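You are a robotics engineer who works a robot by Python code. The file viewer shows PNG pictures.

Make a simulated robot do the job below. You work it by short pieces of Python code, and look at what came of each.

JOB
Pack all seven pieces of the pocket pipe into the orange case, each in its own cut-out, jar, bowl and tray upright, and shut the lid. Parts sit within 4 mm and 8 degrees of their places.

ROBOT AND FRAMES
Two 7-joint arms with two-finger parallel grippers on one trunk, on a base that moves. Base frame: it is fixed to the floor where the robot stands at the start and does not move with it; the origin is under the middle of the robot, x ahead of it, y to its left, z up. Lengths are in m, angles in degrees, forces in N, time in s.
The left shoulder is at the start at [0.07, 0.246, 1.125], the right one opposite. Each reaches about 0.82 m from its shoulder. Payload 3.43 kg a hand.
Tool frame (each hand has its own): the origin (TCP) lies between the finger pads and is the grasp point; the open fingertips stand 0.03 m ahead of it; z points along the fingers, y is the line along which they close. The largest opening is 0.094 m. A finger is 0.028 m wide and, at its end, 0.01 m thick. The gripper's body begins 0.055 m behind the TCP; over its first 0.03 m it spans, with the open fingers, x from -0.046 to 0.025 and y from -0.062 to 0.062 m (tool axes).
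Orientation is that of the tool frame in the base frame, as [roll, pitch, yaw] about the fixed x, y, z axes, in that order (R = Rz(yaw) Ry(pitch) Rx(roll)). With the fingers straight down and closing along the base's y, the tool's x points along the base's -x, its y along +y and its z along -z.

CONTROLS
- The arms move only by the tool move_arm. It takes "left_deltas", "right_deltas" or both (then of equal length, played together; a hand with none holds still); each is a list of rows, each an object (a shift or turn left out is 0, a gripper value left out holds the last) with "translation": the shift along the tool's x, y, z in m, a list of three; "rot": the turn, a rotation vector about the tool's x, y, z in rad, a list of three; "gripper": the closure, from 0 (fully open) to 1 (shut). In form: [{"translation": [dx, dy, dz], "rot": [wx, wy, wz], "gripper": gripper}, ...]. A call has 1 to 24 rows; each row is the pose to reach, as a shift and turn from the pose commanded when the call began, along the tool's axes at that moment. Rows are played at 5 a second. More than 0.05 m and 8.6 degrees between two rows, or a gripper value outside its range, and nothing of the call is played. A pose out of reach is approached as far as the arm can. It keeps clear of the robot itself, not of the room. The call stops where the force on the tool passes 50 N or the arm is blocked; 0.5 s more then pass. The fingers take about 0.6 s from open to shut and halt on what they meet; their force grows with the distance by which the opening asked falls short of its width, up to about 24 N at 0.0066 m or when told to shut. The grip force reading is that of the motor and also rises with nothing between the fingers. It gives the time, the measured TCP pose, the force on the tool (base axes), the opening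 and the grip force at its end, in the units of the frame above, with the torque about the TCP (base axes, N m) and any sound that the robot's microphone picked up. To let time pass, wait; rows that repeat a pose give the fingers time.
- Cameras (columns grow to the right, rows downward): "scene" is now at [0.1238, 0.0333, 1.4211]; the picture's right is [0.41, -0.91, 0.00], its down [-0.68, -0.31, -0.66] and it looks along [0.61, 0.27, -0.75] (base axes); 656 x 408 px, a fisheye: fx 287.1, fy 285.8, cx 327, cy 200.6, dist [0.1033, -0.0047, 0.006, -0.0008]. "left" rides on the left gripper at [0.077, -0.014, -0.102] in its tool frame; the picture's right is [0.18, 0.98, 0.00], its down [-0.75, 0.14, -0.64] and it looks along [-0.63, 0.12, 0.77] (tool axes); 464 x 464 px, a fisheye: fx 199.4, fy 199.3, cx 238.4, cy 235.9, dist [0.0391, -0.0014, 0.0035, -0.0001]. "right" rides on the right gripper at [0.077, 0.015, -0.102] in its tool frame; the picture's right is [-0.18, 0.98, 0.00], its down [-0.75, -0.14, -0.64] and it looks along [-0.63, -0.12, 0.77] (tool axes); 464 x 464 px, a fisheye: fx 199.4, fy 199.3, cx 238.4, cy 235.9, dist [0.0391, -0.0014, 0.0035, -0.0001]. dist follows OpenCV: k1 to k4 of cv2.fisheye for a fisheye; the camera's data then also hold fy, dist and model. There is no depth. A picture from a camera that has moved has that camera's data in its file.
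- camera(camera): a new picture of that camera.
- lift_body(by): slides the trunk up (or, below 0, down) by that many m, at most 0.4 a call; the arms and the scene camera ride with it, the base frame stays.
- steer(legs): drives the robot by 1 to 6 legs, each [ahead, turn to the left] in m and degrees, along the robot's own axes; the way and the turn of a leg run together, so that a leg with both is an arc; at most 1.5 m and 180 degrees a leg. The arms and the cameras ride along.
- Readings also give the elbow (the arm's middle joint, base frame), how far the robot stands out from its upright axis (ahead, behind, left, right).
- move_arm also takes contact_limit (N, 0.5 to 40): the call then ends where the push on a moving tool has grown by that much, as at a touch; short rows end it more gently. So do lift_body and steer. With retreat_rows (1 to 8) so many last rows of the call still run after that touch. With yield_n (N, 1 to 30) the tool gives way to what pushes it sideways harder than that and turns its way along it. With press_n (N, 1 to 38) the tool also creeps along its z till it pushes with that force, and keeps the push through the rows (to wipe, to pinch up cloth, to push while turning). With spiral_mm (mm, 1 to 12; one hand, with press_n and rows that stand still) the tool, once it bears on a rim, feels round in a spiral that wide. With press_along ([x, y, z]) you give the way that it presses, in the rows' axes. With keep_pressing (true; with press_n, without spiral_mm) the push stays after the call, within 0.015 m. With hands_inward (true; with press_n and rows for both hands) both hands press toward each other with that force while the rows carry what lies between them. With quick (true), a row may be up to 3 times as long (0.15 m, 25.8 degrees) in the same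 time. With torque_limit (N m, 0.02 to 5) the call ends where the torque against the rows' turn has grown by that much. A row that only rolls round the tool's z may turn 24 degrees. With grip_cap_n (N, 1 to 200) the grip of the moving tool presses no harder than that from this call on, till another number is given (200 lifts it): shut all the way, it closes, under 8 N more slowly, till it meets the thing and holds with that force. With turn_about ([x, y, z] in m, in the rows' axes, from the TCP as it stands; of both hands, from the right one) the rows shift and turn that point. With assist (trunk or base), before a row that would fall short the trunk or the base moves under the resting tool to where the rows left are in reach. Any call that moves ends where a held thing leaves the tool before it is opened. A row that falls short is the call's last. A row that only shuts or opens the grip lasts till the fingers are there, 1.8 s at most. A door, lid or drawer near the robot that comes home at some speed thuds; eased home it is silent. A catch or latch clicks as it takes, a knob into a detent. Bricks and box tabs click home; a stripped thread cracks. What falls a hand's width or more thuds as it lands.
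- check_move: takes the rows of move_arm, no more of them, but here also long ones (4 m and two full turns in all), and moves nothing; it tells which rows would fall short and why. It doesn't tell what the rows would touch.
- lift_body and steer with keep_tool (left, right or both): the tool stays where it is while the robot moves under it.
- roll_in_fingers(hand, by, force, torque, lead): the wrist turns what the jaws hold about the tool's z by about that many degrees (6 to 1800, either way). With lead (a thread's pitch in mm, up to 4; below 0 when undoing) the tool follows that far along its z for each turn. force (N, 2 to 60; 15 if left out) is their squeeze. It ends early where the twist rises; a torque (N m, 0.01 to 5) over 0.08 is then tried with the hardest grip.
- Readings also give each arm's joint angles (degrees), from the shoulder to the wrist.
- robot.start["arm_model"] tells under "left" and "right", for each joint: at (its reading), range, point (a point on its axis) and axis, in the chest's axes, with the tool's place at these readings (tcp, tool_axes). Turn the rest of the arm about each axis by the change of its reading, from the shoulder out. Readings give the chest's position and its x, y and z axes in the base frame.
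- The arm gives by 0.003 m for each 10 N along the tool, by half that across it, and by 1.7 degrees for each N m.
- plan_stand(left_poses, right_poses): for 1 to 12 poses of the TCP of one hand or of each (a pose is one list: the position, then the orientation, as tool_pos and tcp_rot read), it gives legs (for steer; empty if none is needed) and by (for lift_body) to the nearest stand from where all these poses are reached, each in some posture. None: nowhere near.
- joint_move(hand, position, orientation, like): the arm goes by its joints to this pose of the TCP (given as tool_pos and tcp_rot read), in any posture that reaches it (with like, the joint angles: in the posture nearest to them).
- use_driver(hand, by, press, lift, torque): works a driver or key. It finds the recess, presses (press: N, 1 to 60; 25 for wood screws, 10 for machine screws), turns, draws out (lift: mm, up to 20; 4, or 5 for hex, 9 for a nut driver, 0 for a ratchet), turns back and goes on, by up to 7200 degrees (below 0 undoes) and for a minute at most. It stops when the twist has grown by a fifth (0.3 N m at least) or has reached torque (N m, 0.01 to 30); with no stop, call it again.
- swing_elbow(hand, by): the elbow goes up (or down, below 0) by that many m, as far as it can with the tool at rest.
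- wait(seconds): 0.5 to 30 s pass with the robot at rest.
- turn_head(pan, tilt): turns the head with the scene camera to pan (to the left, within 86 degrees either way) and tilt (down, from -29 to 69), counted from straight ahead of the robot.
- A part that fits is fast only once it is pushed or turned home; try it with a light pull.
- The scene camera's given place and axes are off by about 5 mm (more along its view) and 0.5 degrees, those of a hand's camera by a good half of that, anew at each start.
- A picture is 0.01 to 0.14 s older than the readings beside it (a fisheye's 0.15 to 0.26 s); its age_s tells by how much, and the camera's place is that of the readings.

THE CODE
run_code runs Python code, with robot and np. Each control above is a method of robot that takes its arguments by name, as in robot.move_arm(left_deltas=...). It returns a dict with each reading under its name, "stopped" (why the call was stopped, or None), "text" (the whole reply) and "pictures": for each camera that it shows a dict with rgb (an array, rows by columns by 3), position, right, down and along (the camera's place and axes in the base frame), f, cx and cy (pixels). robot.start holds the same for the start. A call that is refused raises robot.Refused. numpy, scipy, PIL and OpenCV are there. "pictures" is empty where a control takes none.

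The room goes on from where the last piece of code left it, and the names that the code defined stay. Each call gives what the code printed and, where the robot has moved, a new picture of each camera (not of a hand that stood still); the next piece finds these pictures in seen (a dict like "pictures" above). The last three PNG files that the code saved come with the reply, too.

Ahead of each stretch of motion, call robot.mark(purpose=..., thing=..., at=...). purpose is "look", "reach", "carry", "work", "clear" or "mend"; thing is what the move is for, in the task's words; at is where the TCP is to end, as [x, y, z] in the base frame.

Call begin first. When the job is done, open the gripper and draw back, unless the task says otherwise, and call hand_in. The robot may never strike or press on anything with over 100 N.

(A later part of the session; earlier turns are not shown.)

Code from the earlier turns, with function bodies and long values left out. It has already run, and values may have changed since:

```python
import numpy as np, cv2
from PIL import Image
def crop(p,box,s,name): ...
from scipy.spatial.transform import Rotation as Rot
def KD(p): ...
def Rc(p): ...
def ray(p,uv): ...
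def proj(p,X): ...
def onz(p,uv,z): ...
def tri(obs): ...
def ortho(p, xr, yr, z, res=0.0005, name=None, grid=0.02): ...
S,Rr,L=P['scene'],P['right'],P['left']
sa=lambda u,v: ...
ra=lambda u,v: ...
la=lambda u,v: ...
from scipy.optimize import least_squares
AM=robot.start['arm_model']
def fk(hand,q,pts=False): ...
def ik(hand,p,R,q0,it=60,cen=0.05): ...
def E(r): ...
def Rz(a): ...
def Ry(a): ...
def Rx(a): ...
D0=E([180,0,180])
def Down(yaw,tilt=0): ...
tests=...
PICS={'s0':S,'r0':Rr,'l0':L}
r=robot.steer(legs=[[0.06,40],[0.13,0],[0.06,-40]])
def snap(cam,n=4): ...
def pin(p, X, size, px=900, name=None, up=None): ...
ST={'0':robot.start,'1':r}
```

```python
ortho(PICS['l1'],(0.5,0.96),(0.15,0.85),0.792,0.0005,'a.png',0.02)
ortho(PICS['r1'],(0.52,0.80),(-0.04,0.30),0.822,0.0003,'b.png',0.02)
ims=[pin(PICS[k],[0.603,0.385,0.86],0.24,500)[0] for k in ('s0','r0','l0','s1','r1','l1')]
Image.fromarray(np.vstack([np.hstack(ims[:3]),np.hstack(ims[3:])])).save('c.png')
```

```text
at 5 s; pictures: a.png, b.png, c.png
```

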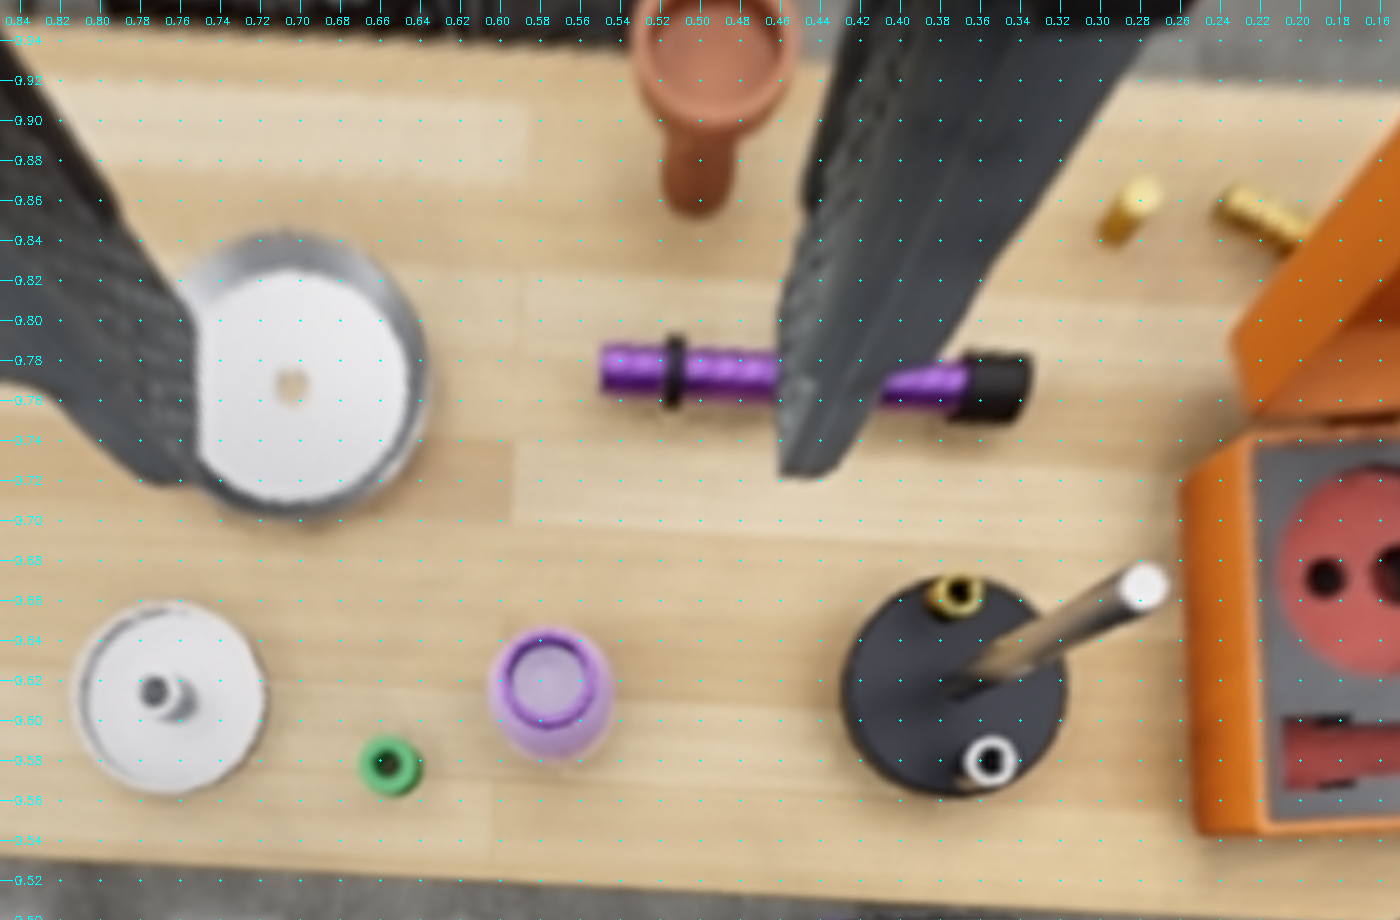

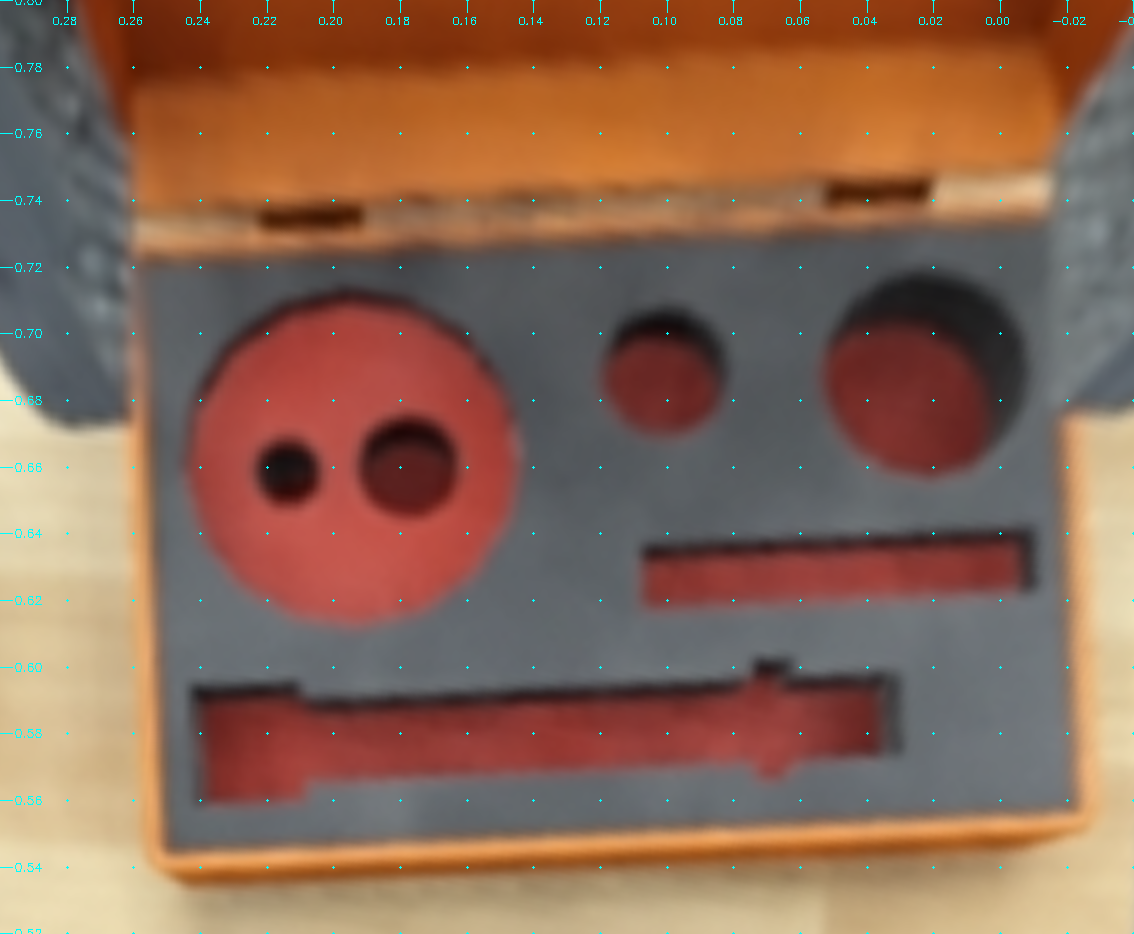

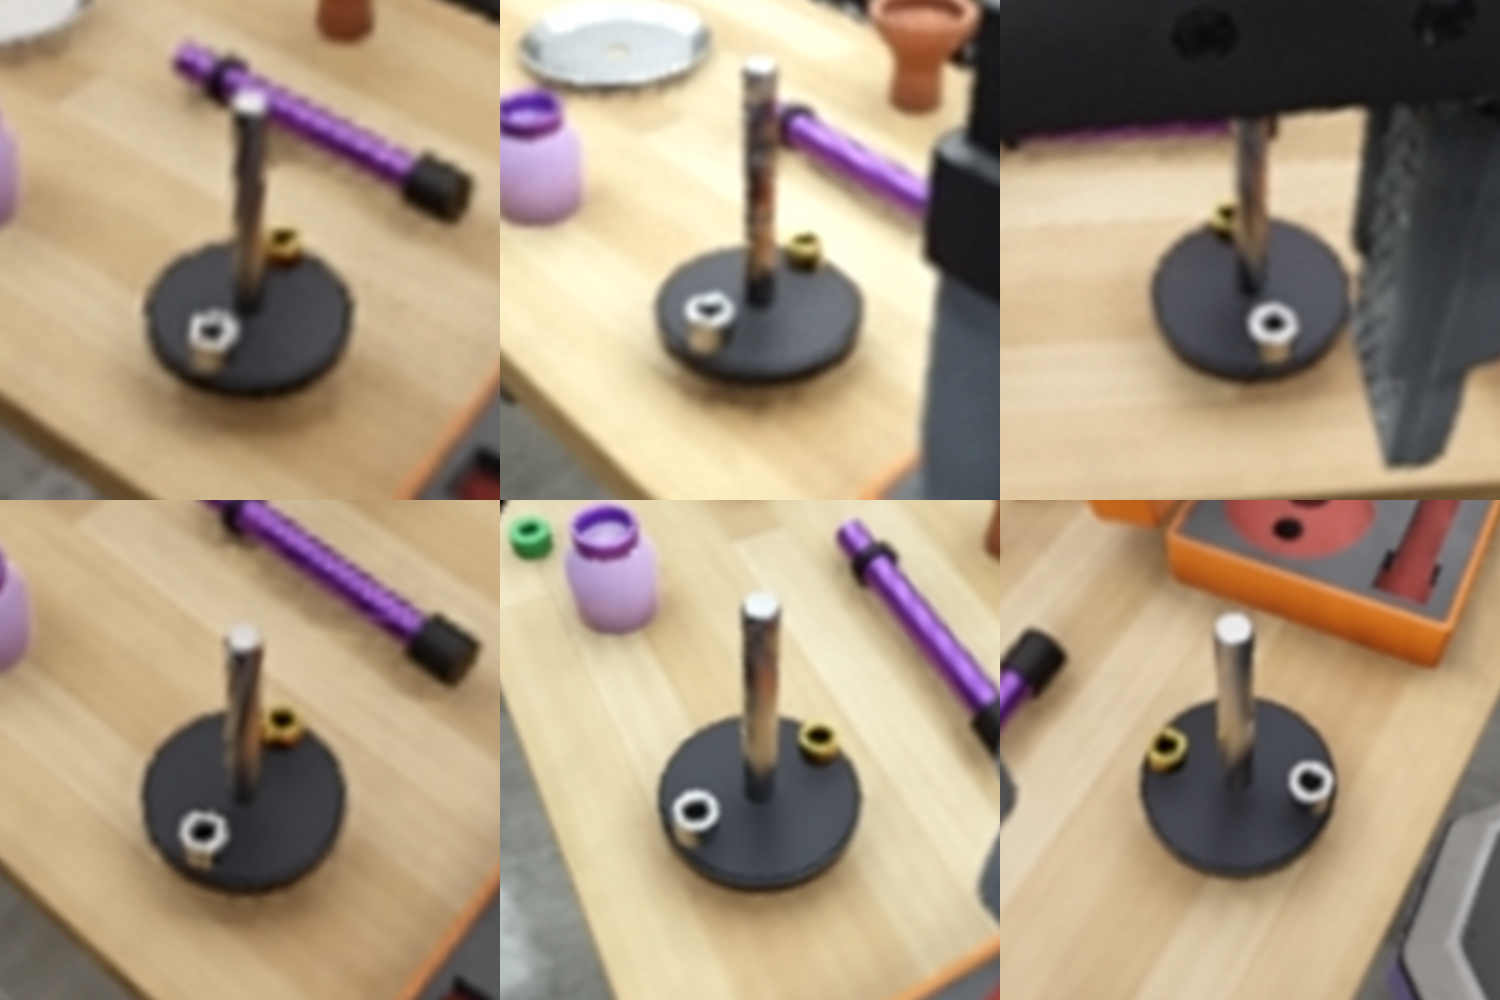

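```python
s1=lambda u,v:(150+(u+.5)/4-.5,140+(v+.5)/4-.5)
r1=lambda u,v:(130+(u+.5)/4-.5,90+(v+.5)/4-.5)
l1=lambda u,v:(10+(u+.5)/4-.5,80+(v+.5)/4-.5)
OBS={
'port':dict(s0=sa(518,414),r0=ra(768,221),l0=la(633,263),s1=s1(525,526),r1=r1(917,165),l1=l1(513,132)),
'jartop':dict(s0=sa(325,296),r0=ra(962,241),l0=la(956,371),s1=s1(287,347),r1=r1(1211,243),l1=l1(928,257)),
'tubetop':dict(s0=sa(520,259),r0=ra(853,384),s1=s1(526,361),r1=r1(1065,335),l1=l1(397,284)),
'gport':dict(s0=sa(556,347),r0=ra(750,301),l0=la(651,360),s1=s1(571,421),r1=r1(923,309),l1=l1(540,288)),
'tcorner':dict(s0=sa(1070,780),r0=ra(65,148),l0=la(57,42),r1=r1(5,127)),
'dishhole':dict(s0=sa(337,206),r0=ra(942,324),s1=s1(307,189),r1=r1(1210,426),l1=l1(1085,536)),
'bowltop':dict(s0=sa(571,134),r0=ra(785,493),s1=s1(587,115),r1=r1(1021,627),l1=l1(729,684)),
'green':dict(r0=ra(995,161),s1=s1(192,379),r1=r1(1246,176),l1=l1(1104,215)),
'hub':dict(s0=sa(176,276),s1=s1(115,288),l1=l1(1279,336)),
'h1':dict(s0=sa(776,418),s1=s1(845,526),r1=r1(590,353),l1=l1(279,287)),
'h2':dict(s0=sa(824,431),l0=la(342,318),s1=s1(904,546),r1=r1(519,364),l1=l1(234,289)),
'hbowl':dict(r0=ra(364,401),l0=la(254,336),s1=s1(1039,551),r1=r1(381,435),l1=l1(153,329)),
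'hjar':dict(r0=ra(254,417),l0=la(172,321),s1=s1(1162,598),r1=r1(244,457),l1=l1(83,328)),
'foamFL':dict(s0=sa(668,503),s1=s1(716,662),r1=r1(647,119),l1=l1(295,82)),
'foamFR':dict(r0=ra(156,284),l0=la(80,169),s1=s1(1187,829),r1=r1(86,262)),
'lidTLin':dict(s0=sa(785,103),s1=s1(868,152),l1=l1(185,685)),
'lidTLout':dict(s0=sa(810,85),s1=s1(890,113),l1=l1(236,726)),
'cap':dict(s1=s1(833,277),l1=l1(441,555)),
}
CAL={c:np.zeros(6) for c in 'srl'}
def corr(p,c6):
    q=dict(p); R=Rc(p); q['position']=p['position']+R@c6[:3]; R=R@cv2.Rodrigues(np.array(c6[3:],float))[0]
    q['right'],q['down'],q['along']=R.T; return q
def C(k): return corr(PICS[k],CAL[k[0]])
names=list(OBS)
X0=np.array([tri([(PICS[k],uv) for k,uv in OBS[n].items()])[0] for n in names])
def res(x):
    cal={c:x[6*i:6*i+6] for i,c in enumerate('srl')}; X=x[18:].reshape(-1,3)
    cp={k:corr(PICS[k],cal[k[0]]) for k in PICS}; o=[]
    for n,Xi in zip(names,X):
        for k,uv in OBS[n].items(): o+=list((proj(cp[k],Xi)-uv)/0.35)
    for c in 'srl':
        s=1 if c=='s' else .6
        o+=list(cal[c][:3]/(0.004*s))+list(cal[c][3:]/np.radians(0.4*s))
    return np.array(o)
so=least_squares(res,np.r_[np.zeros(18),X0.ravel()],loss='soft_l1',x_scale=0.001)
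for i,c in enumerate('srl'): CAL[c]=so.x[6*i:6*i+6]; print(c,CAL[c][:3]*1000,np.degrees(CAL[c][3:]))
print('rms',np.sqrt((so.fun[:-18]**2).mean())*.35)
PT=dict(zip(names,so.x[18:].reshape(-1,3)))
for n in names: print(n,PT[n],tri([(C(k),uv) for k,uv in OBS[n].items()])[1])
```

```text
s [ 6.3409 -4.7086  0.4929] [ 0.0612 -0.1641 -0.4708]
r [ 1.9565 -0.6856  2.0031] [ 0.1038 -0.0618  0.0116]
l [-0.2635 -1.1807 -5.3677] [-0.0934 -0.1918  0.0421]
rms 0.3826934364602081
port [0.5687 0.3758 0.8439] [[-0.1, 0.1], [0.1, -0.2], [0.1, 0.0], [0.3, -0.0], [0.3, 0.1], [-0.3, 0.0]]
jartop [0.6007 0.569  0.8596] [[-0.1, 0.1], [-0.2, -0.1], [0.3, 0.4], [0.2, 0.3], [0.4, -0.0], [-0.4, 0.2]]
tubetop [0.6063 0.3824 0.9538] [[-0.1, -0.2], [0.1, -0.0], [0.1, -0.2], [-0.3, -0.3], [-0.0, -0.1]]
gport [0.6441 0.3892 0.8385] [[-0.1, 0.0], [-0.0, 0.4], [-0.3, 0.2], [0.1, 0.3], [0.1, -0.0], [0.6, -0.5]]
tcorner [ 0.4831 -0.0491  0.7947] [[-0.2, 0.2], [-0.3, -0.1], [-0.3, 0.1], [0.6, 0.2]]
dishhole [0.7626 0.7013 0.7976] [[-0.1, -0.1], [-0.1, -0.2], [0.3, -0.4], [0.3, -0.3], [-0.2, -0.1]]
bowltop [0.8657 0.5004 0.8642] [[-0.1, 0.1], [-0.0, -0.2], [-0.1, 0.1], [0.1, 0.5], [-0.2, -0.0]]
green [0.5725 0.6509 0.8091] [[-0.1, 0.1], [0.0, 0.0], [0.2, -0.1], [0.0, -0.0]]
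hub [0.6071 0.7609 0.8121] [[-0.3, 0.1], [0.1, -0.3], [-0.4, -0.1]]
h1 [0.6544 0.2151 0.8288] [[0.3, 0.1], [0.1, -0.2], [0.4, -0.1], [-0.0, -0.2]]
h2 [0.655  0.1794 0.8297] [[0.3, 0.3], [0.4, 0.4], [0.0, -0.0], [0.2, 0.2], [-0.3, -0.4]]
hbowl [0.6789 0.1059 0.836 ] [[-0.2, 0.1], [0.3, 0.4], [0.1, 0.5], [0.3, 0.1], [-0.2, -0.3]]
hjar [0.6781 0.0319 0.8363] [[-0.3, -0.1], [0.3, 0.4], [-0.2, 0.2], [0.0, 0.4], [-0.2, -0.3]]
foamFL [0.5431 0.2481 0.8379] [[-0.3, 0.6], [-0.7, -0.1], [-0.3, 0.3], [-0.7, 0.7]]
foamFR [ 0.5564 -0.0117  0.8353] [[-0.5, -0.2], [-0.1, 0.3], [-0.3, -0.5], [-0.1, -0.5]]
lidTLin [0.7637 0.2632 1.0138] [[0.2, -0.7], [0.2, -1.3], [0.4, -2.5]]
lidTLout [0.8111 0.2644 1.0023] [[-0.5, -0.1], [0.7, -0.3], [0.1, -0.5]]
cap [0.8371 0.2932 0.8177] [[0.0, -0.2], [-0.0, -0.2]]
at 5 s; pictures: none, as the robot has not moved
```

```python
ortho(C('l1'),(0.76,0.90),(0.14,0.33),0.8015,0.0002,'a.png',0.01)
def overlay(p,curves,box,s,name,cols=None):
    im=np.array(Image.fromarray(p['rgb']).crop(box).resize((int((box[2]-box[0])*s),int((box[3]-box[1])*s)),Image.LANCZOS))
    for i,c in enumerate(curves):
        uv=(proj(p,np.atleast_2d(c))-box[:2]+.5)*s-.5
        col=(0,255,255) if cols is None else cols[i]
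        if len(uv)==1: cv2.drawMarker(im,tuple(int(round(v)) for v in uv[0]),col,0,10,1)
        else: cv2.polylines(im,[np.round(uv*16).astype(np.int32)],False,col,1,cv2.LINE_AA,4)
    if name: Image.fromarray(im).save(name)
    return im
def circ(c,r,n=48):
    t=np.linspace(0,2*np.pi,n+1); return np.array(c)+np.stack([r*np.cos(t),r*np.sin(t),0*t],1)
def poly(pts,n=8,close=True):
    pts=np.array(pts,float)
    if close: pts=np.vstack([pts,pts[:1]])
    return np.vstack([np.linspace(a,b,n,endpoint=False) for a,b in zip(pts[:-1],pts[1:])]+[pts[-1:]])
ims=[ortho(C(k),(0.52,0.76),(-0.03,0.28),0.836,0.0004,'t.png',0.02) is None or np.array(Image.open('t.png')) for k in ('r1','s1')]
import os; os.remove('t.png')
Image.fromarray(np.hstack(ims)).save('b.png')
crop(PICS['l1'],(0,160,140,280),8,'c.png')
```

```text
at 5 s; pictures: a.png, b.png, c.png
```

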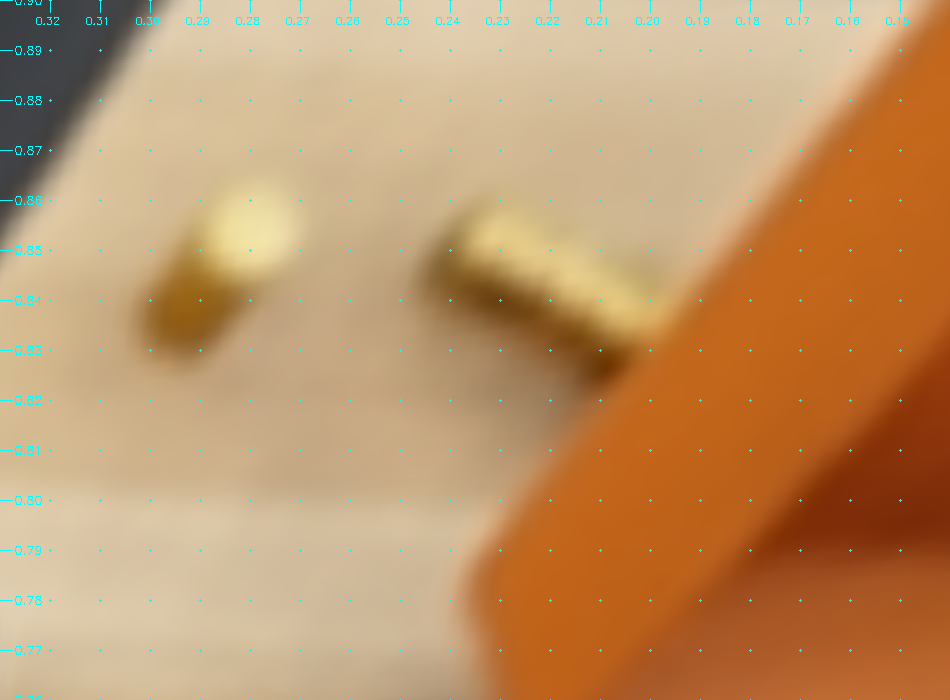

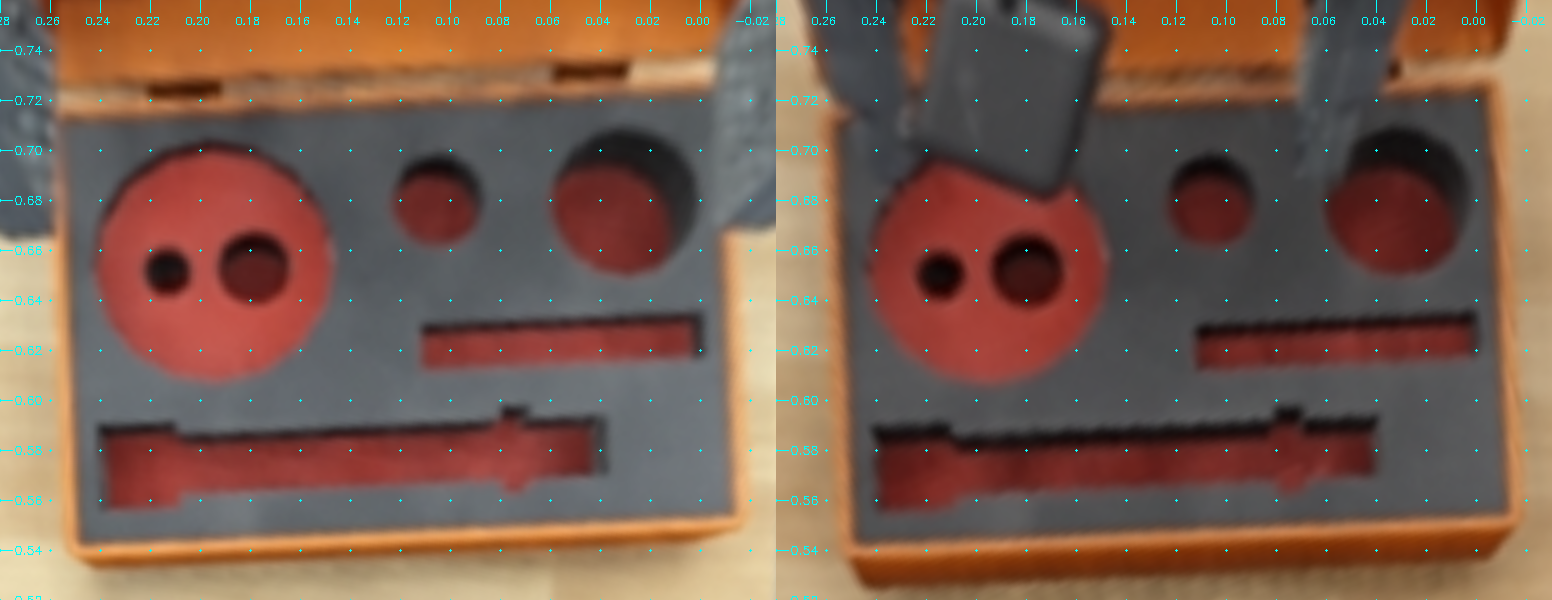

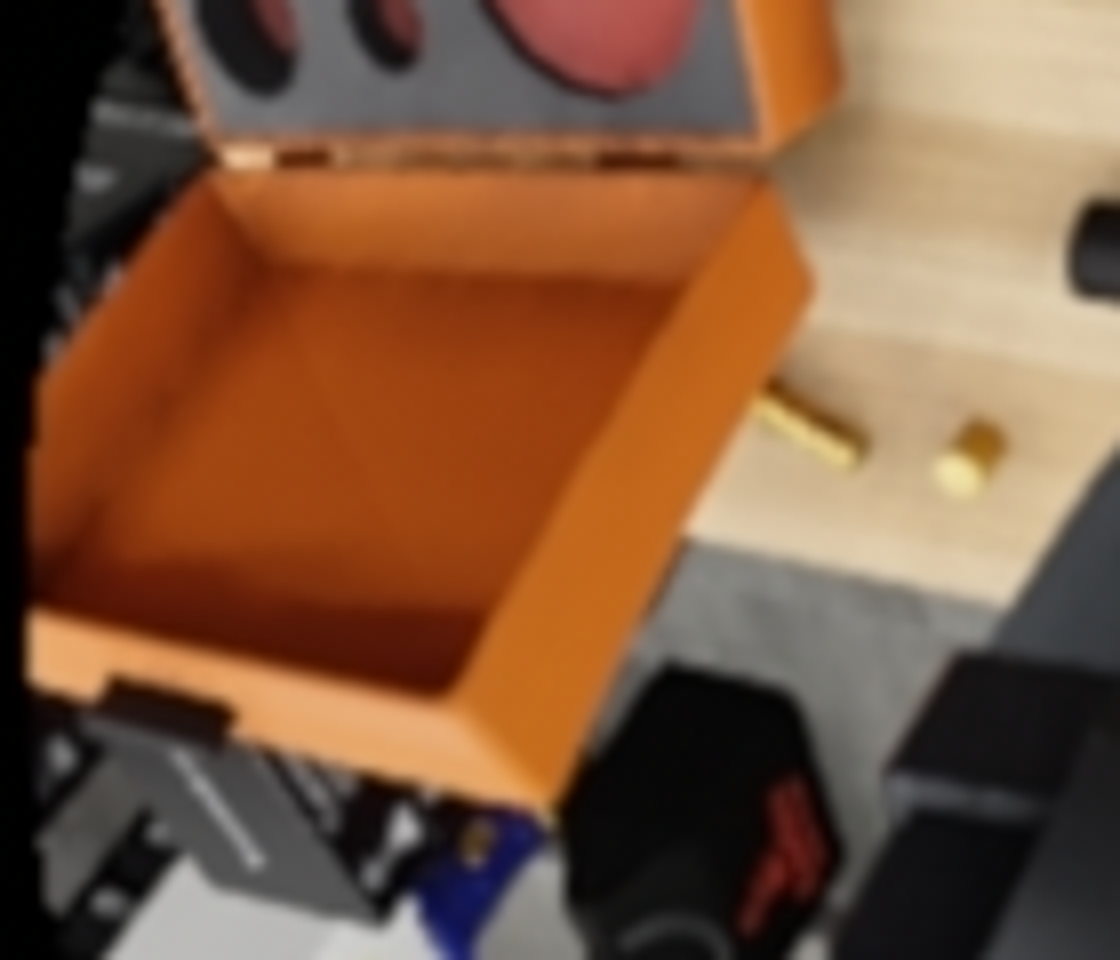

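```python
for k in '01':
    for h in ('left','right'):
        s=ST[k]; p=PICS[h[0]+k]; R=E(s[h+'_tcp_rot']); T=np.array(s[h+'_tool_pos'])
        Tf,Rf=fk(h,s[h+'_joint angles']); Ca=np.array(s['chest axes']).T
        print(k,h,R.T@(p['position']-T),(R.T@Rc(p)).ravel(),' fk-diff',Ca@Tf+s['chest position']-T)
def toolpic(k,h,s):
    p=dict(C(k)); R=E(s[h+'_tcp_rot']); T=np.array(s[h+'_tool_pos'])
    p['position']=R.T@(p['position']-T)
    for a in('right','down','along'): p[a]=R.T@p[a]
    return p
def planeview(p,o,u,v,ur,vr,res,grid=0.01):
    us=np.arange(ur[0],ur[1],res); vs=np.arange(vr[0],vr[1],res); U,V=np.meshgrid(us,vs)
    uv=proj(p,np.array(o)+U[...,None]*np.array(u)+V[...,None]*np.array(v)).astype(np.float32)
    im=cv2.remap(p['rgb'],uv[...,0],uv[...,1],cv2.INTER_CUBIC)
    for a in np.arange(np.ceil(ur[0]/grid)*grid,ur[1],grid):
        cv2.putText(im,'%d'%round(a*1000),(int((a-ur[0])/res)-10,12),0,0.35,(255,255,0),1)
        for b in np.arange(np.ceil(vr[0]/grid)*grid,vr[1],grid):
            cv2.circle(im,(int(round((a-ur[0])/res)),int(round((b-vr[0])/res))),1,(0,255,255),-1)
            cv2.putText(im,'%d'%round(b*1000),(0,int((b-vr[0])/res)+4),0,0.35,(255,255,0),1)
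    return im
tp=toolpic('l1','left',ST['1'])
Image.fromarray(np.hstack([planeview(tp,[0,y,0],[1,0,0],[0,0,1],(-0.04,0.04),(-0.06,0.05),0.00015) for y in(-0.047,0.047)])).save('a.png')
crop(PICS['s1'],(330,70,520,290),5,'b.png')
crop(PICS['s1'],(70,0,250,190),5,'c.png')
```

```text
0 left [ 0.0761 -0.0148 -0.102 ] [ 0.1839 -0.7522 -0.6329  0.983   0.141   0.1181  0.0004 -0.6438  0.7652]  fk-diff [ 0.0008 -0.0001  0.0004]
0 right [ 0.0785  0.0155 -0.1012] [-0.1861 -0.7533 -0.6307  0.9825 -0.143  -0.1192 -0.0003 -0.642   0.7668]  fk-diff [-0.001   0.0005  0.0004]
1 left [ 0.0762 -0.0133 -0.1004] [ 0.1888 -0.7521 -0.6314  0.982   0.1463  0.1195  0.0025 -0.6427  0.7661]  fk-diff [-0.0014 -0.0001 -0.0009]
1 right [ 0.0765  0.0142 -0.1013] [-0.1839 -0.7544 -0.6302  0.9829 -0.1416 -0.1174 -0.0007 -0.641   0.7675]  fk-diff [-0.0001 -0.      0.0002]
at 5 s; pictures: a.png, b.png, c.png
```

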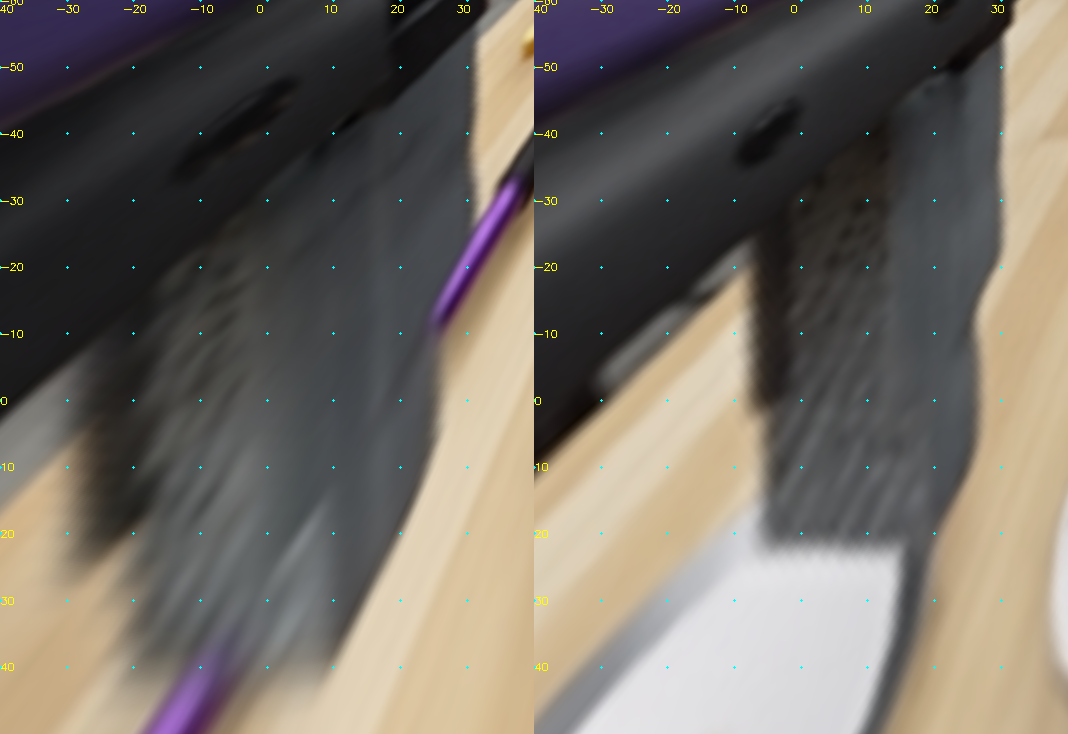

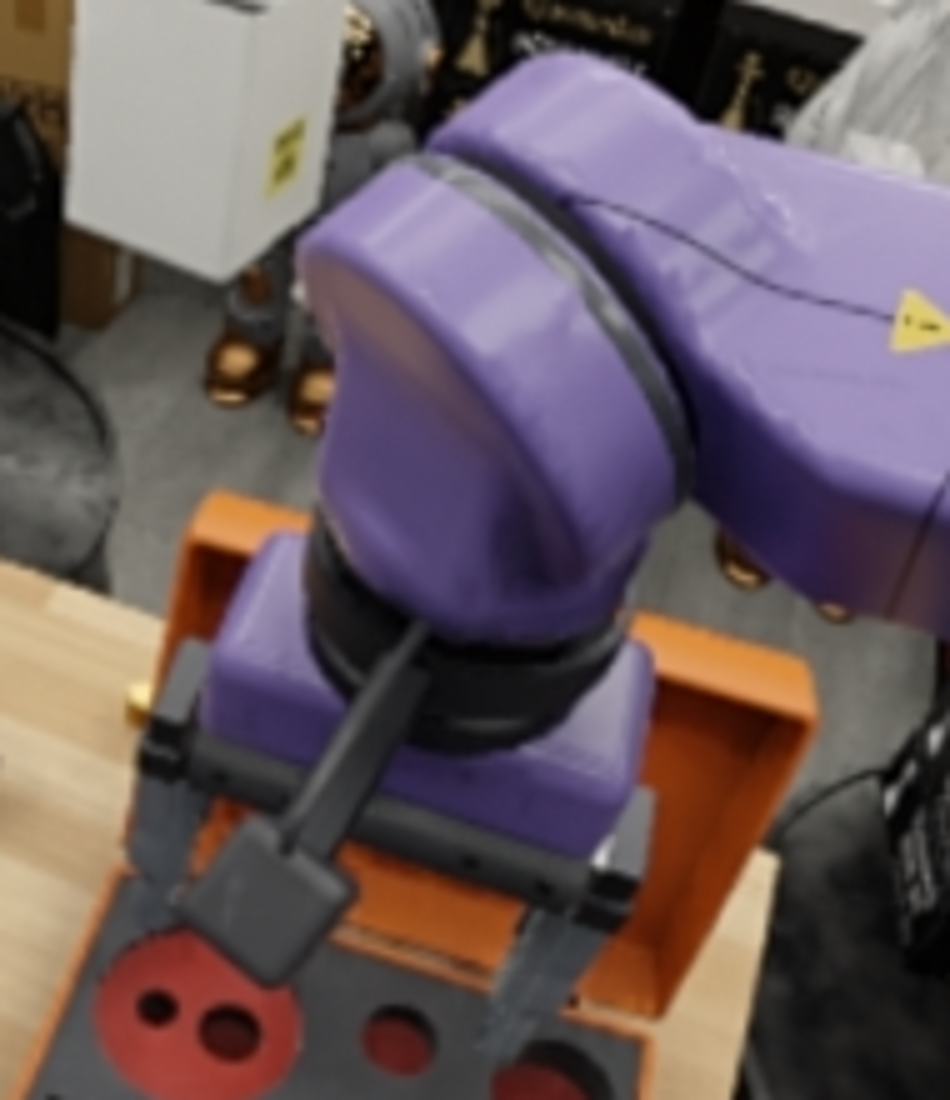

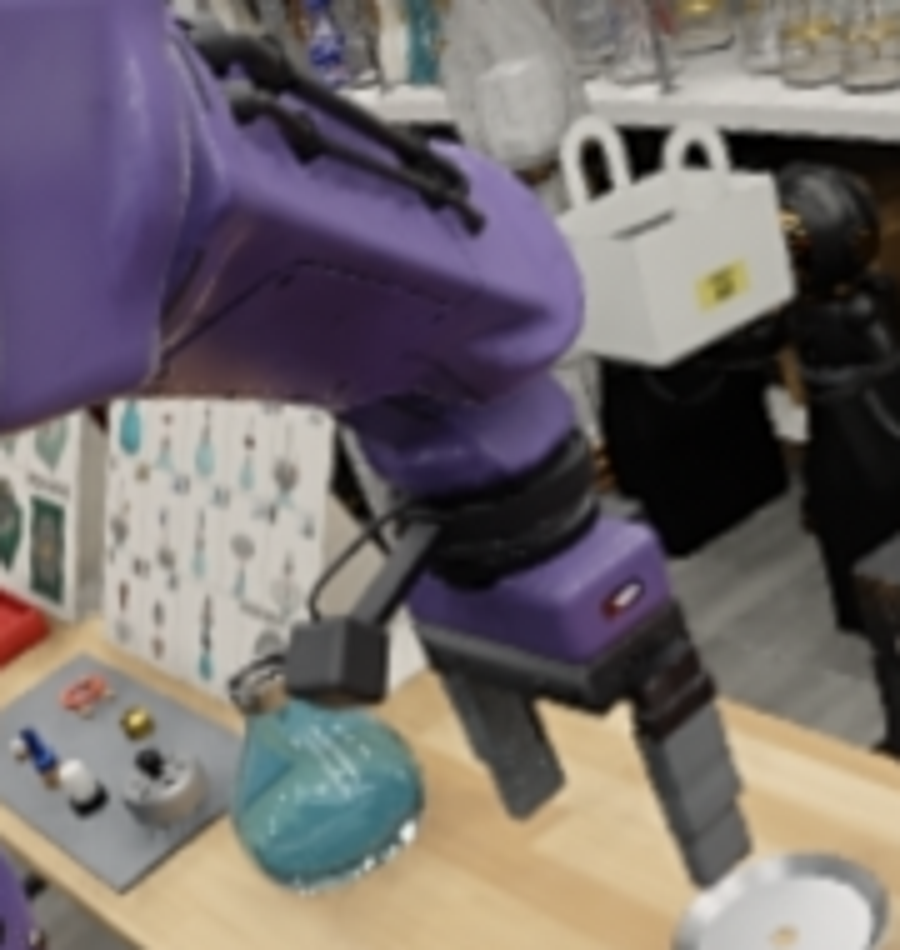

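```python
def zoom(p,c,h=14,s=20,gam=1.0):
    box=(int(c[0]-h),int(c[1]-h),int(c[0]+h),int(c[1]+h))
    im=np.array(Image.fromarray(p['rgb']).crop(box).resize((2*h*s,2*h*s),Image.BICUBIC))
    im=(255*(im/255.)**gam).astype(np.uint8)
    for u in range(box[0],box[2]):
        if u%5==0:
            cv2.putText(im,str(u),(int((u-box[0]+.5)*s)-12,12),0,0.4,(255,0,0),1)
            for v in range(box[1],box[3]):
                if v%5==0:
                    cv2.circle(im,(int((u-box[0]+.5)*s),int((v-box[1]+.5)*s)),1,(255,0,0),-1); cv2.putText(im,str(v),(0,int((v-box[1]+.5)*s)+4),0,0.4,(255,0,0),1)
    return im
Image.fromarray(np.vstack([np.hstack([zoom(PICS['l1'],(176,195),20,14),zoom(PICS['l0'],(303,214),20,14)]),np.hstack([zoom(PICS['r1'],(177,219),20,14),zoom(PICS['r0'],(306,195),20,14)])])).save('a.png')
```

```text
at 5 s; pictures: a.png
```

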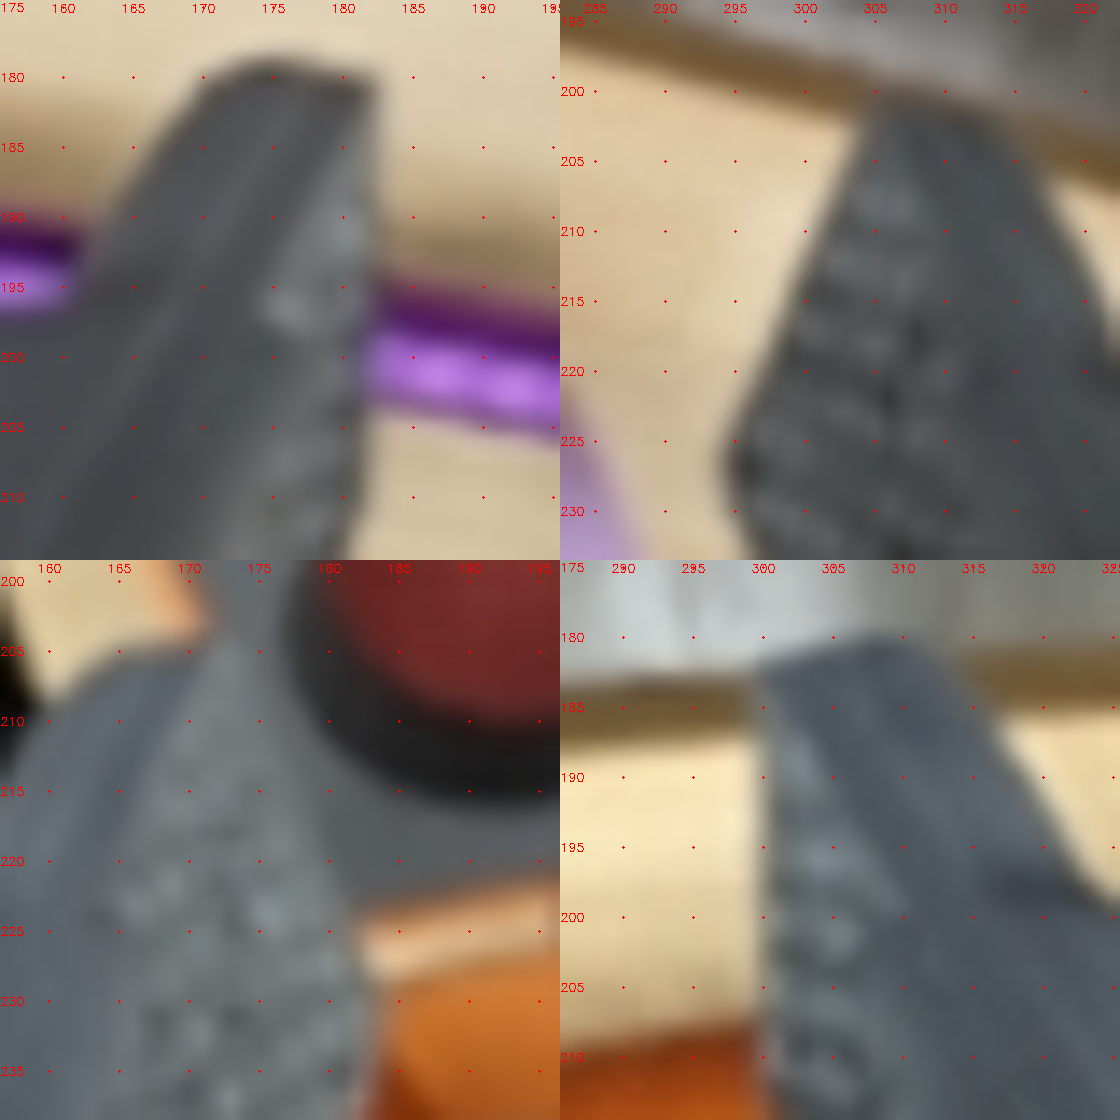

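```python
MREC={'l':[],'r':[]}
def addmount(h,s,p):
    R=E(s[h+'_tcp_rot']); T=np.array(s[h+'_tool_pos']); MREC[h[0]].append((Rc(p).T@(T-p['position']),Rc(p).T@R))
for k in '01':
    for h in('left','right'): addmount(h,ST[k],PICS[h[0]+k])
def mount(c):
    Rm=Rot.from_matrix([m[1] for m in MREC[c]]).mean().as_matrix()
    t=-Rm.T@np.mean([m[0] for m in MREC[c]],0)
    nom=np.array([0.077,-0.014 if c=='l' else 0.015,-0.102]); n=len(MREC[c])
    t=nom+np.clip((t-nom)*n/(n+6),-0.0005,0.0005)
    return -Rm@t,Rm
def toolpose(p,c):
    t,Rm=mount(c); return p['position']+Rc(p)@t,Rot.from_matrix(Rc(p)@Rm).as_matrix()
FING={'l':[((182.7,179.8),1,-1),((181.7,210.5),-1,-1),((304.3,199.8),1,1),((293.8,226.6),-1,1)],'r':[((173.3,203.9),1,-1),((184.1,231),-1,-1),((299.3,181.7),1,1),((299.8,212.5),-1,1)]}
OBS['lidTLin']['l1']=(462/8-.5,160+702/8-.5)
PLANES={'foam':['hbowl','hjar','foamFL','foamFR'],'rec':['h1','h2']}
def BA(show=True):
    global PT
    names=list(OBS)
    X0=np.array([tri([(C(k),uv) for k,uv in OBS[n].items()])[0] for n in names])
    tp={c:toolpose(PICS[c+'0'],c) for c in 'lr'}
    def res(x):
        cal={c:x[6*i:6*i+6] for i,c in enumerate('srl')}; X=x[21:].reshape(-1,3); w,hy,tz=x[18:21]
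        cp={k:corr(PICS[k],cal[k[0]]) for k in PICS}; o=[]
        for n,Xi in zip(names,X):
            for k,uv in OBS[n].items(): o+=list((proj(cp[k],Xi)-uv)/(0.8 if n[:3] in('lid','foa','tco') else 0.3))
        for g in PLANES.values():
            z=np.array([X[names.index(n),2] for n in g]); o+=list((z-z.mean())/0.0003)
        for c in 'srl':
            s=1 if c=='s' else .6
            o+=list(cal[c][:3]/(0.004*s))+list(cal[c][3:]/np.radians(0.4*s))
        o+=[(hy-0.047)/0.0004,(tz-0.03)/0.001]
        for c in 'lr':
            T,R=tp[c]
            for uv,a,b in FING[c]: o+=list((proj(cp[c+'0'],T+R@[a*w,b*hy,tz])-uv)/0.5)
        return np.array(o)
    so=least_squares(res,np.r_[CAL['s'],CAL['r'],CAL['l'],0.012,0.047,0.03,X0.ravel()],loss='soft_l1',f_scale=2,x_scale=0.001)
    sd=np.sqrt(np.diag(np.linalg.inv(so.jac.T@so.jac)))
    for i,c in enumerate('srl'): CAL[c]=so.x[6*i:6*i+6]; print(c,CAL[c][:3]*1000,np.degrees(CAL[c][3:]))
    print('finger',so.x[18:21],(so.fun[-16:]*.5).round(1),'rms',np.sqrt((so.fun**2).mean()))
    PT=dict(zip(names,so.x[21:].reshape(-1,3)))
    if show:
        for i,n in enumerate(names): print(n,PT[n],(sd[21+3*i:24+3*i]*1000).round(1),{k:(proj(C(k),PT[n])-uv).round(1).tolist() for k,uv in OBS[n].items() if np.abs(proj(C(k),PT[n])-uv).max()>0.55})
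BA()
ims=[]
for k in('s1','r1','l1'):
    g=PT['green']; c=proj(C(k),g).round().astype(int)
    ims.append(overlay(C(k),[circ(g,0.0125),circ([g[0],g[1],0.795],0.0125)],(c[0]-14,c[1]-14,c[0]+14,c[1]+14),16,None))
Image.fromarray(np.hstack(ims)).save('a.png')
```

```text
s [ 9.7162 -2.2556  2.7274] [ 0.0606 -0.2159 -0.3139]
r [ 0.8715 -2.7744  4.254 ] [ 0.0065 -0.2006  0.1045]
l [-2.9888  0.1635 -2.5615] [ 0.1919 -0.1896  0.2952]
finger [0.0133 0.0471 0.0296] [ 0.   0.2  0.1 -0.4 -0.2  0.6 -0.8  0.2 -0.7 -0.5  0.3 -0.4  0.2 -0.1  0.3  0.2] rms 0.7703584183817848
port [0.5695 0.3736 0.8411] [0.8 0.6 1.5] {}
jartop [0.6025 0.5672 0.8563] [0.9 0.7 1.7] {'l0': [0.6, 0.1]}
tubetop [0.6073 0.38   0.9509] [0.8 0.6 1.4] {'r1': [-0.6, 0.1]}
gport [0.6448 0.3867 0.8359] [0.9 0.7 1.6] {}
tcorner [ 0.483  -0.0512  0.7914] [1.5 1.6 3.1] {}
dishhole [0.7648 0.6995 0.7941] [1.5 1.4 2.3] {}
bowltop [0.8667 0.4977 0.8612] [1.4 0.8 1.8] {}
green [0.5744 0.6499 0.8051] [0.9 0.9 2. ] {}
hub [0.6096 0.7605 0.8082] [1.3 2.  3.2] {}
h1 [0.6545 0.2129 0.8261] [0.9 0.7 1.6] {}
h2 [0.6555 0.1771 0.8262] [0.9 0.7 1.6] {}
hbowl [0.6788 0.1037 0.8333] [1.  0.7 1.7] {'l0': [0.3, 0.6]}
hjar [0.6778 0.0298 0.8333] [1.  0.8 1.7] {'l0': [0.3, 0.6]}
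foamFL [0.5441 0.2458 0.8334] [1.2 1.1 1.7] {'s0': [-0.4, 1.1], 's1': [-0.8, 0.1], 'r1': [-0.7, 0.4], 'l1': [0.3, 0.7]}
foamFR [ 0.5558 -0.0132  0.8333] [1.3 1.2 1.7] {}
lidTLin [0.7668 0.2608 1.0079] [1.9 1.3 2.1] {}
lidTLout [0.8124 0.2616 0.9986] [2.3 1.4 2.3] {'s0': [-0.6, -0.1], 's1': [0.6, -0.5]}
cap [0.8376 0.2906 0.8141] [1.5 0.9 2.2] {}
at 5 s; pictures: a.png
```

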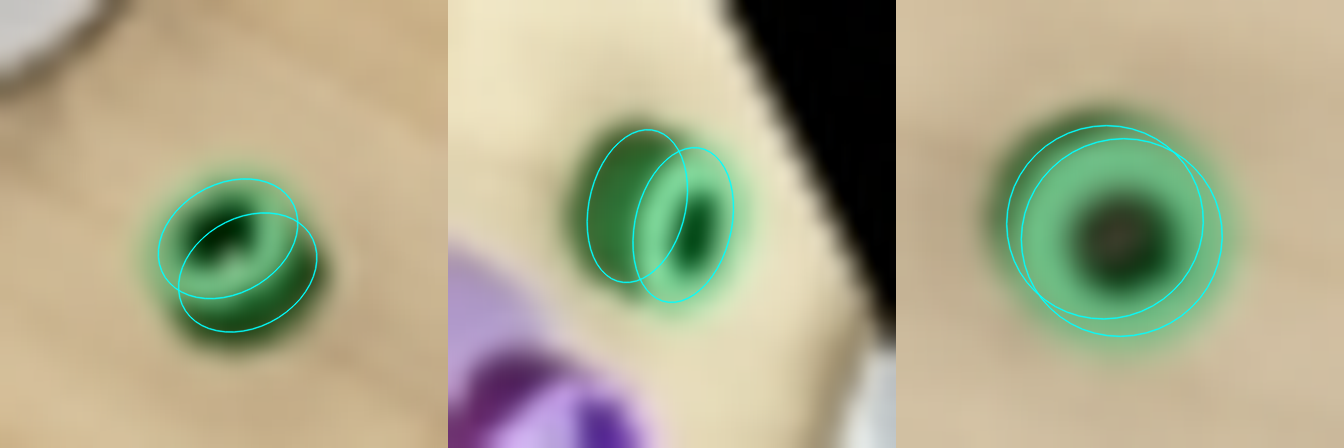

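```python
def tip(p,R,d=0.03): return np.array(p,float)-R[:,2]*d
tests={'grommet':([0.574,0.65,0.797],Down(0)),'h2':([0.655,0.177,0.83],Down(0)),'cap':([0.838,0.29,0.806],Down(75,-35)),'h1':([0.655,0.213,0.835],Down(75,-35)),
'rod':([0.842,0.22,0.803],Down(65,-45)),'tslot':([0.622,0.09,0.845],Down(92.6,-45)),'stemA':([0.765,0.45,0.795],Down(90)),'slotA':([0.577,0.14,0.835],Down(-87)),
'tray':([0.61,0.76,0.80],Down(0)),'jar':([0.6,0.567,0.83],Down(0)),'jarhole':([0.68,0.03,0.84],Down(0)),'bowl':([0.867,0.498,0.84],Down(0)),'bowlup':([0.867,0.498,0.94],Down(0))}
for hd in (0,-12,-18):
    print(hd); ch=np.array([0.208,0.126,1.125]); q=robot.start['left_joint angles']
    for k,(p,R) in tests.items():
        q,e,mg=ik('left',Rz(-hd)@(tip(p,R)-ch),Rz(-hd)@R,q)
        print('  ',k,q.round(0),round(e,4),round(mg),(Rz(hd)@fk('left',q,True)[2][3][0]+ch).round(2))
from scipy.spatial.transform import Slerp
from scipy.interpolate import PchipInterpolator
CMD={h:toolpose(PICS[h[0]+'1'],h[0]) for h in('left','right')}
def path(start,wps,step=0.042,ang=7.8,minrows=2):
    # smooth path through the waypoints, eased at both ends
    ps=[start[0]]+[np.array(w[0],float) for w in wps]; Rs=Rot.from_matrix([start[1]]+[w[1] for w in wps])
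    c=[max(np.linalg.norm(ps[i+1]-ps[i])/step,np.degrees((Rs[i+1]*Rs[i].inv()).magnitude())/ang,1e-3) for i in range(len(wps))]
    s=np.r_[0,np.cumsum(c)]; u=np.linspace(0,s[-1],600); Pp=PchipInterpolator(s,np.array(ps)); Sl=Slerp(s,Rs)
    pp=Pp(u); rr=Sl(u); d=np.maximum(np.linalg.norm(np.diff(pp,axis=0),axis=1)/step,np.degrees((rr[1:]*rr[:-1].inv()).magnitude())/ang)
    cs=np.r_[0,np.cumsum(d+1e-12)]; n=minrows
    while True:
        w=np.array([min(1,0.4*(i+1),0.27*(n-i)) for i in range(n)])
        if w.sum()>=cs[-1]: break
        n+=1
    uu=np.clip(np.interp(np.cumsum(w)/w.sum()*cs[-1],cs,u),0,s[-1])
    return [(Pp(x),Sl(x).as_matrix()) for x in uu]
def torows(base,poses,gr=None):
    p0,R0=base; rows=[]
    for i,(p,R) in enumerate(poses):
        d={'translation':(R0.T@(p-p0)).tolist(),'rot':Rot.from_matrix(R0.T@R).as_rotvec().tolist()}
        if gr is not None and gr[i] is not None: d['gripper']=float(gr[i])
        rows.append(d)
    return rows
def G(w): return float(np.clip(1-w/0.094,0,1))
LAST={}
def brief(r,hands=('left',)):
    for h in hands:
        print(h,'t',r['time'],'stop',r['stopped'],'pos',r[h+'_tool_pos'],'rot',r[h+'_tcp_rot'],'F',r[h+'_force'],'T',r[h+'_torque'],'w',r[h+'_width'],'gf',r[h+'_grasp_force'],'\n    q',r[h+'_joint angles'],'elb',r[h+'_elbow'],'chest',r['chest position'])
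        if h in r['pictures']:
            T,R=toolpose(r['pictures'][h],h[0]); print('    cam-based',T,'minus cmd',((T-CMD[h][0])*1000).round(1),np.degrees(Rot.from_matrix(R@CMD[h][1].T).as_rotvec()).round(2))
def play(plans,grips={},**kw):
    n=max(len(v) for v in plans.values())
    plans={h:v+[v[-1]]*(n-len(v)) for h,v in plans.items()}
    gs={}
    for h in plans:
        g=grips.get(h); gs[h]=[g]*n if (g is None or np.isscalar(g)) else list(g)+[g[-1]]*(n-len(g))
    k=int(np.ceil(n/24)); cuts=np.linspace(0,n,k+1).round().astype(int)
    for a,b in zip(cuts[:-1],cuts[1:]):
        r=robot.move_arm(**{h+'_deltas':torows(CMD[h],plans[h][a:b],gs[h][a:b]) for h in plans},**kw)
        LAST['r']=r
        for h in plans:
            CMD[h]=plans[h][b-1]
            if h not in r['pictures']: r['pictures'][h]=robot.camera(camera=h)['pictures'][h]
            addmount(h,r,r['pictures'][h])
        if r['stopped']:
            brief(r,plans); print(r['text'][:400])
            for h in plans: CMD[h]=toolpose(r['pictures'][h],h[0])
            return r
    brief(r,plans); return r
def go(wps,g=None,h='left',step=0.042,ang=7.8,minrows=2,**kw):
    return play({h:path(CMD[h],wps,step,ang,minrows)},{h:g},**kw)
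def sync(h='left'):
    CMD[h]=toolpose(robot.camera(camera=h)['pictures'][h],h[0]); return CMD[h]
def check(wps,h='left'):
    ps=path(CMD[h],wps); n=len(ps); ps=ps[::-int(np.ceil(n/24))][::-1]
    print(n,'rows:',robot.check_move(**{h+'_deltas':torows(CMD[h],ps)})['text'])
```

```text
0
   grommet [135.  20. -37. 107.  37. -34. -56.] 0.0 35 [0.48 0.49 1.3 ]
   h2 [129.   3.  35. 104. -33. -48.  72.] 0.0 26 [0.52 0.37 1.29]
   cap [ 93.  16.  37.  38.  19. -86.  94.] 0.0 36 [0.56 0.44 1.12]
   h1 [124.  28.  27. 106.   4. -41.  89.] 0.0 38 [0.51 0.49 1.25]
   rod [  76.    1.   38.    3.   39. -114.  100.] 0.0323 1 [0.55 0.36 1.03]
   tslot [ 75.  63.  57. 107.  37. -49.  43.] 0.3465 37 [0.42 0.62 1.07]
   stemA [123.  15.   2.  84.  -3. -46. 103.] 0.0 38 [0.53 0.44 1.25]
   slotA [115.  15.  57. 115. -58. -67.  20.] 0.0 29 [0.54 0.42 1.23]
   tray [117.  91.  46.  79. -61. -87.  13.] 0.0 53 [0.3  0.66 1.11]
   jar [107.  95.  61. 116. -68. -96.  51.] 0.0 28 [0.28 0.66 1.11]
   jarhole [ 99.  -3.  69.  75. -51. -85.  99.] 0.0 20 [0.56 0.33 1.16]
   bowl [ 94.  31.  61.  41. -40. -90.  32.] 0.0 39 [0.54 0.5  1.13]
   bowlup [108.  31.  51.  42. -27. -99.  35.] 0.0 40 [0.53 0.5  1.19]
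-12
   grommet [137.  27. -54. 112.  54. -36. -76.] 0.0 32 [0.54 0.46 1.29]
   h2 [141.  -0.  17. 117. -15. -32.  55.] 0.0 23 [0.52 0.3  1.33]
   cap [109.  31.  15.  63.  28. -72.  81.] 0.0 54 [0.6  0.44 1.18]
   h1 [138.  34.   6. 117.  17. -35.  73.] 0.0 27 [0.54 0.47 1.29]
   rod [ 94.  25.  29.  42.  35. -91.  85.] 0.0 40 [0.61 0.4  1.12]
   tslot [125.  39.  28. 128.  25.  -2.  66.] 0.0 16 [0.56 0.48 1.24]
   stemA [129.  13. -20.  96.  24. -38.  77.] 0.0 36 [0.57 0.38 1.28]
   slotA [130.  19.  40. 127. -57. -51.  21.] 0.0 17 [0.57 0.38 1.29]
   tray [134.  43. -54.  83.  40. -49. -59.] 0.0 36 [0.52 0.53 1.25]
   jar [137.   9. -49. 122.  64. -39. -71.] 0.0 22 [0.54 0.37 1.32]
   jarhole [121.   1.  43.  91. -33. -59.  89.] 0.0 24 [0.58 0.28 1.26]
   bowl [115.  50.  31.  63. -34. -77.  31.] 0.0 55 [0.56 0.52 1.19]
   bowlup [126.  53.  35.  65. -32. -93.  38.] 0.0 44 [0.54 0.53 1.22]
-18
   grommet [135.  30. -63. 112.  66. -40. -85.] 0.0 32 [0.57 0.45 1.28]
   h2 [145.  -2.  10. 123.  -3. -27.  43.] 0.0 21 [0.52 0.27 1.35]
   cap [117.  35.   3.  71.  35. -69.  73.] 0.0 53 [0.62 0.42 1.21]
   h1 [144.  31.  -6. 122.  34. -36.  57.] 0.0 22 [0.56 0.43 1.31]
   rod [102.  31.  16.  55.  42. -86.  76.] 0.0 53 [0.63 0.39 1.15]
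   tslot [131.  48.  20. 133.  39.   1.  47.] 0.0 11 [0.58 0.48 1.24]
   stemA [130.  13. -30. 101.  39. -38.  63.] 0.0 36 [0.59 0.34 1.28]
   slotA [142.  12.  28. 132. -50. -35.  12.] 0.0 12 [0.55 0.32 1.34]
   tray [130.  45. -64.  83.  57. -54. -69.] 0.0 40 [0.56 0.51 1.23]
   jar [131.  10. -59. 124.  78. -46. -81.] 0.0 20 [0.58 0.34 1.3 ]
   jarhole [128.   2.  34.  98. -27. -51.  84.] 0.0 25 [0.58 0.26 1.29]
   bowl [127.  58.  18.  71. -35. -74.  30.] 0.0 43 [0.56 0.52 1.2 ]
   bowlup [135.  66.  32.  72. -39. -97.  43.] 0.0 35 [0.54 0.55 1.2 ]
at 5 s; pictures: none, as the robot has not moved
```

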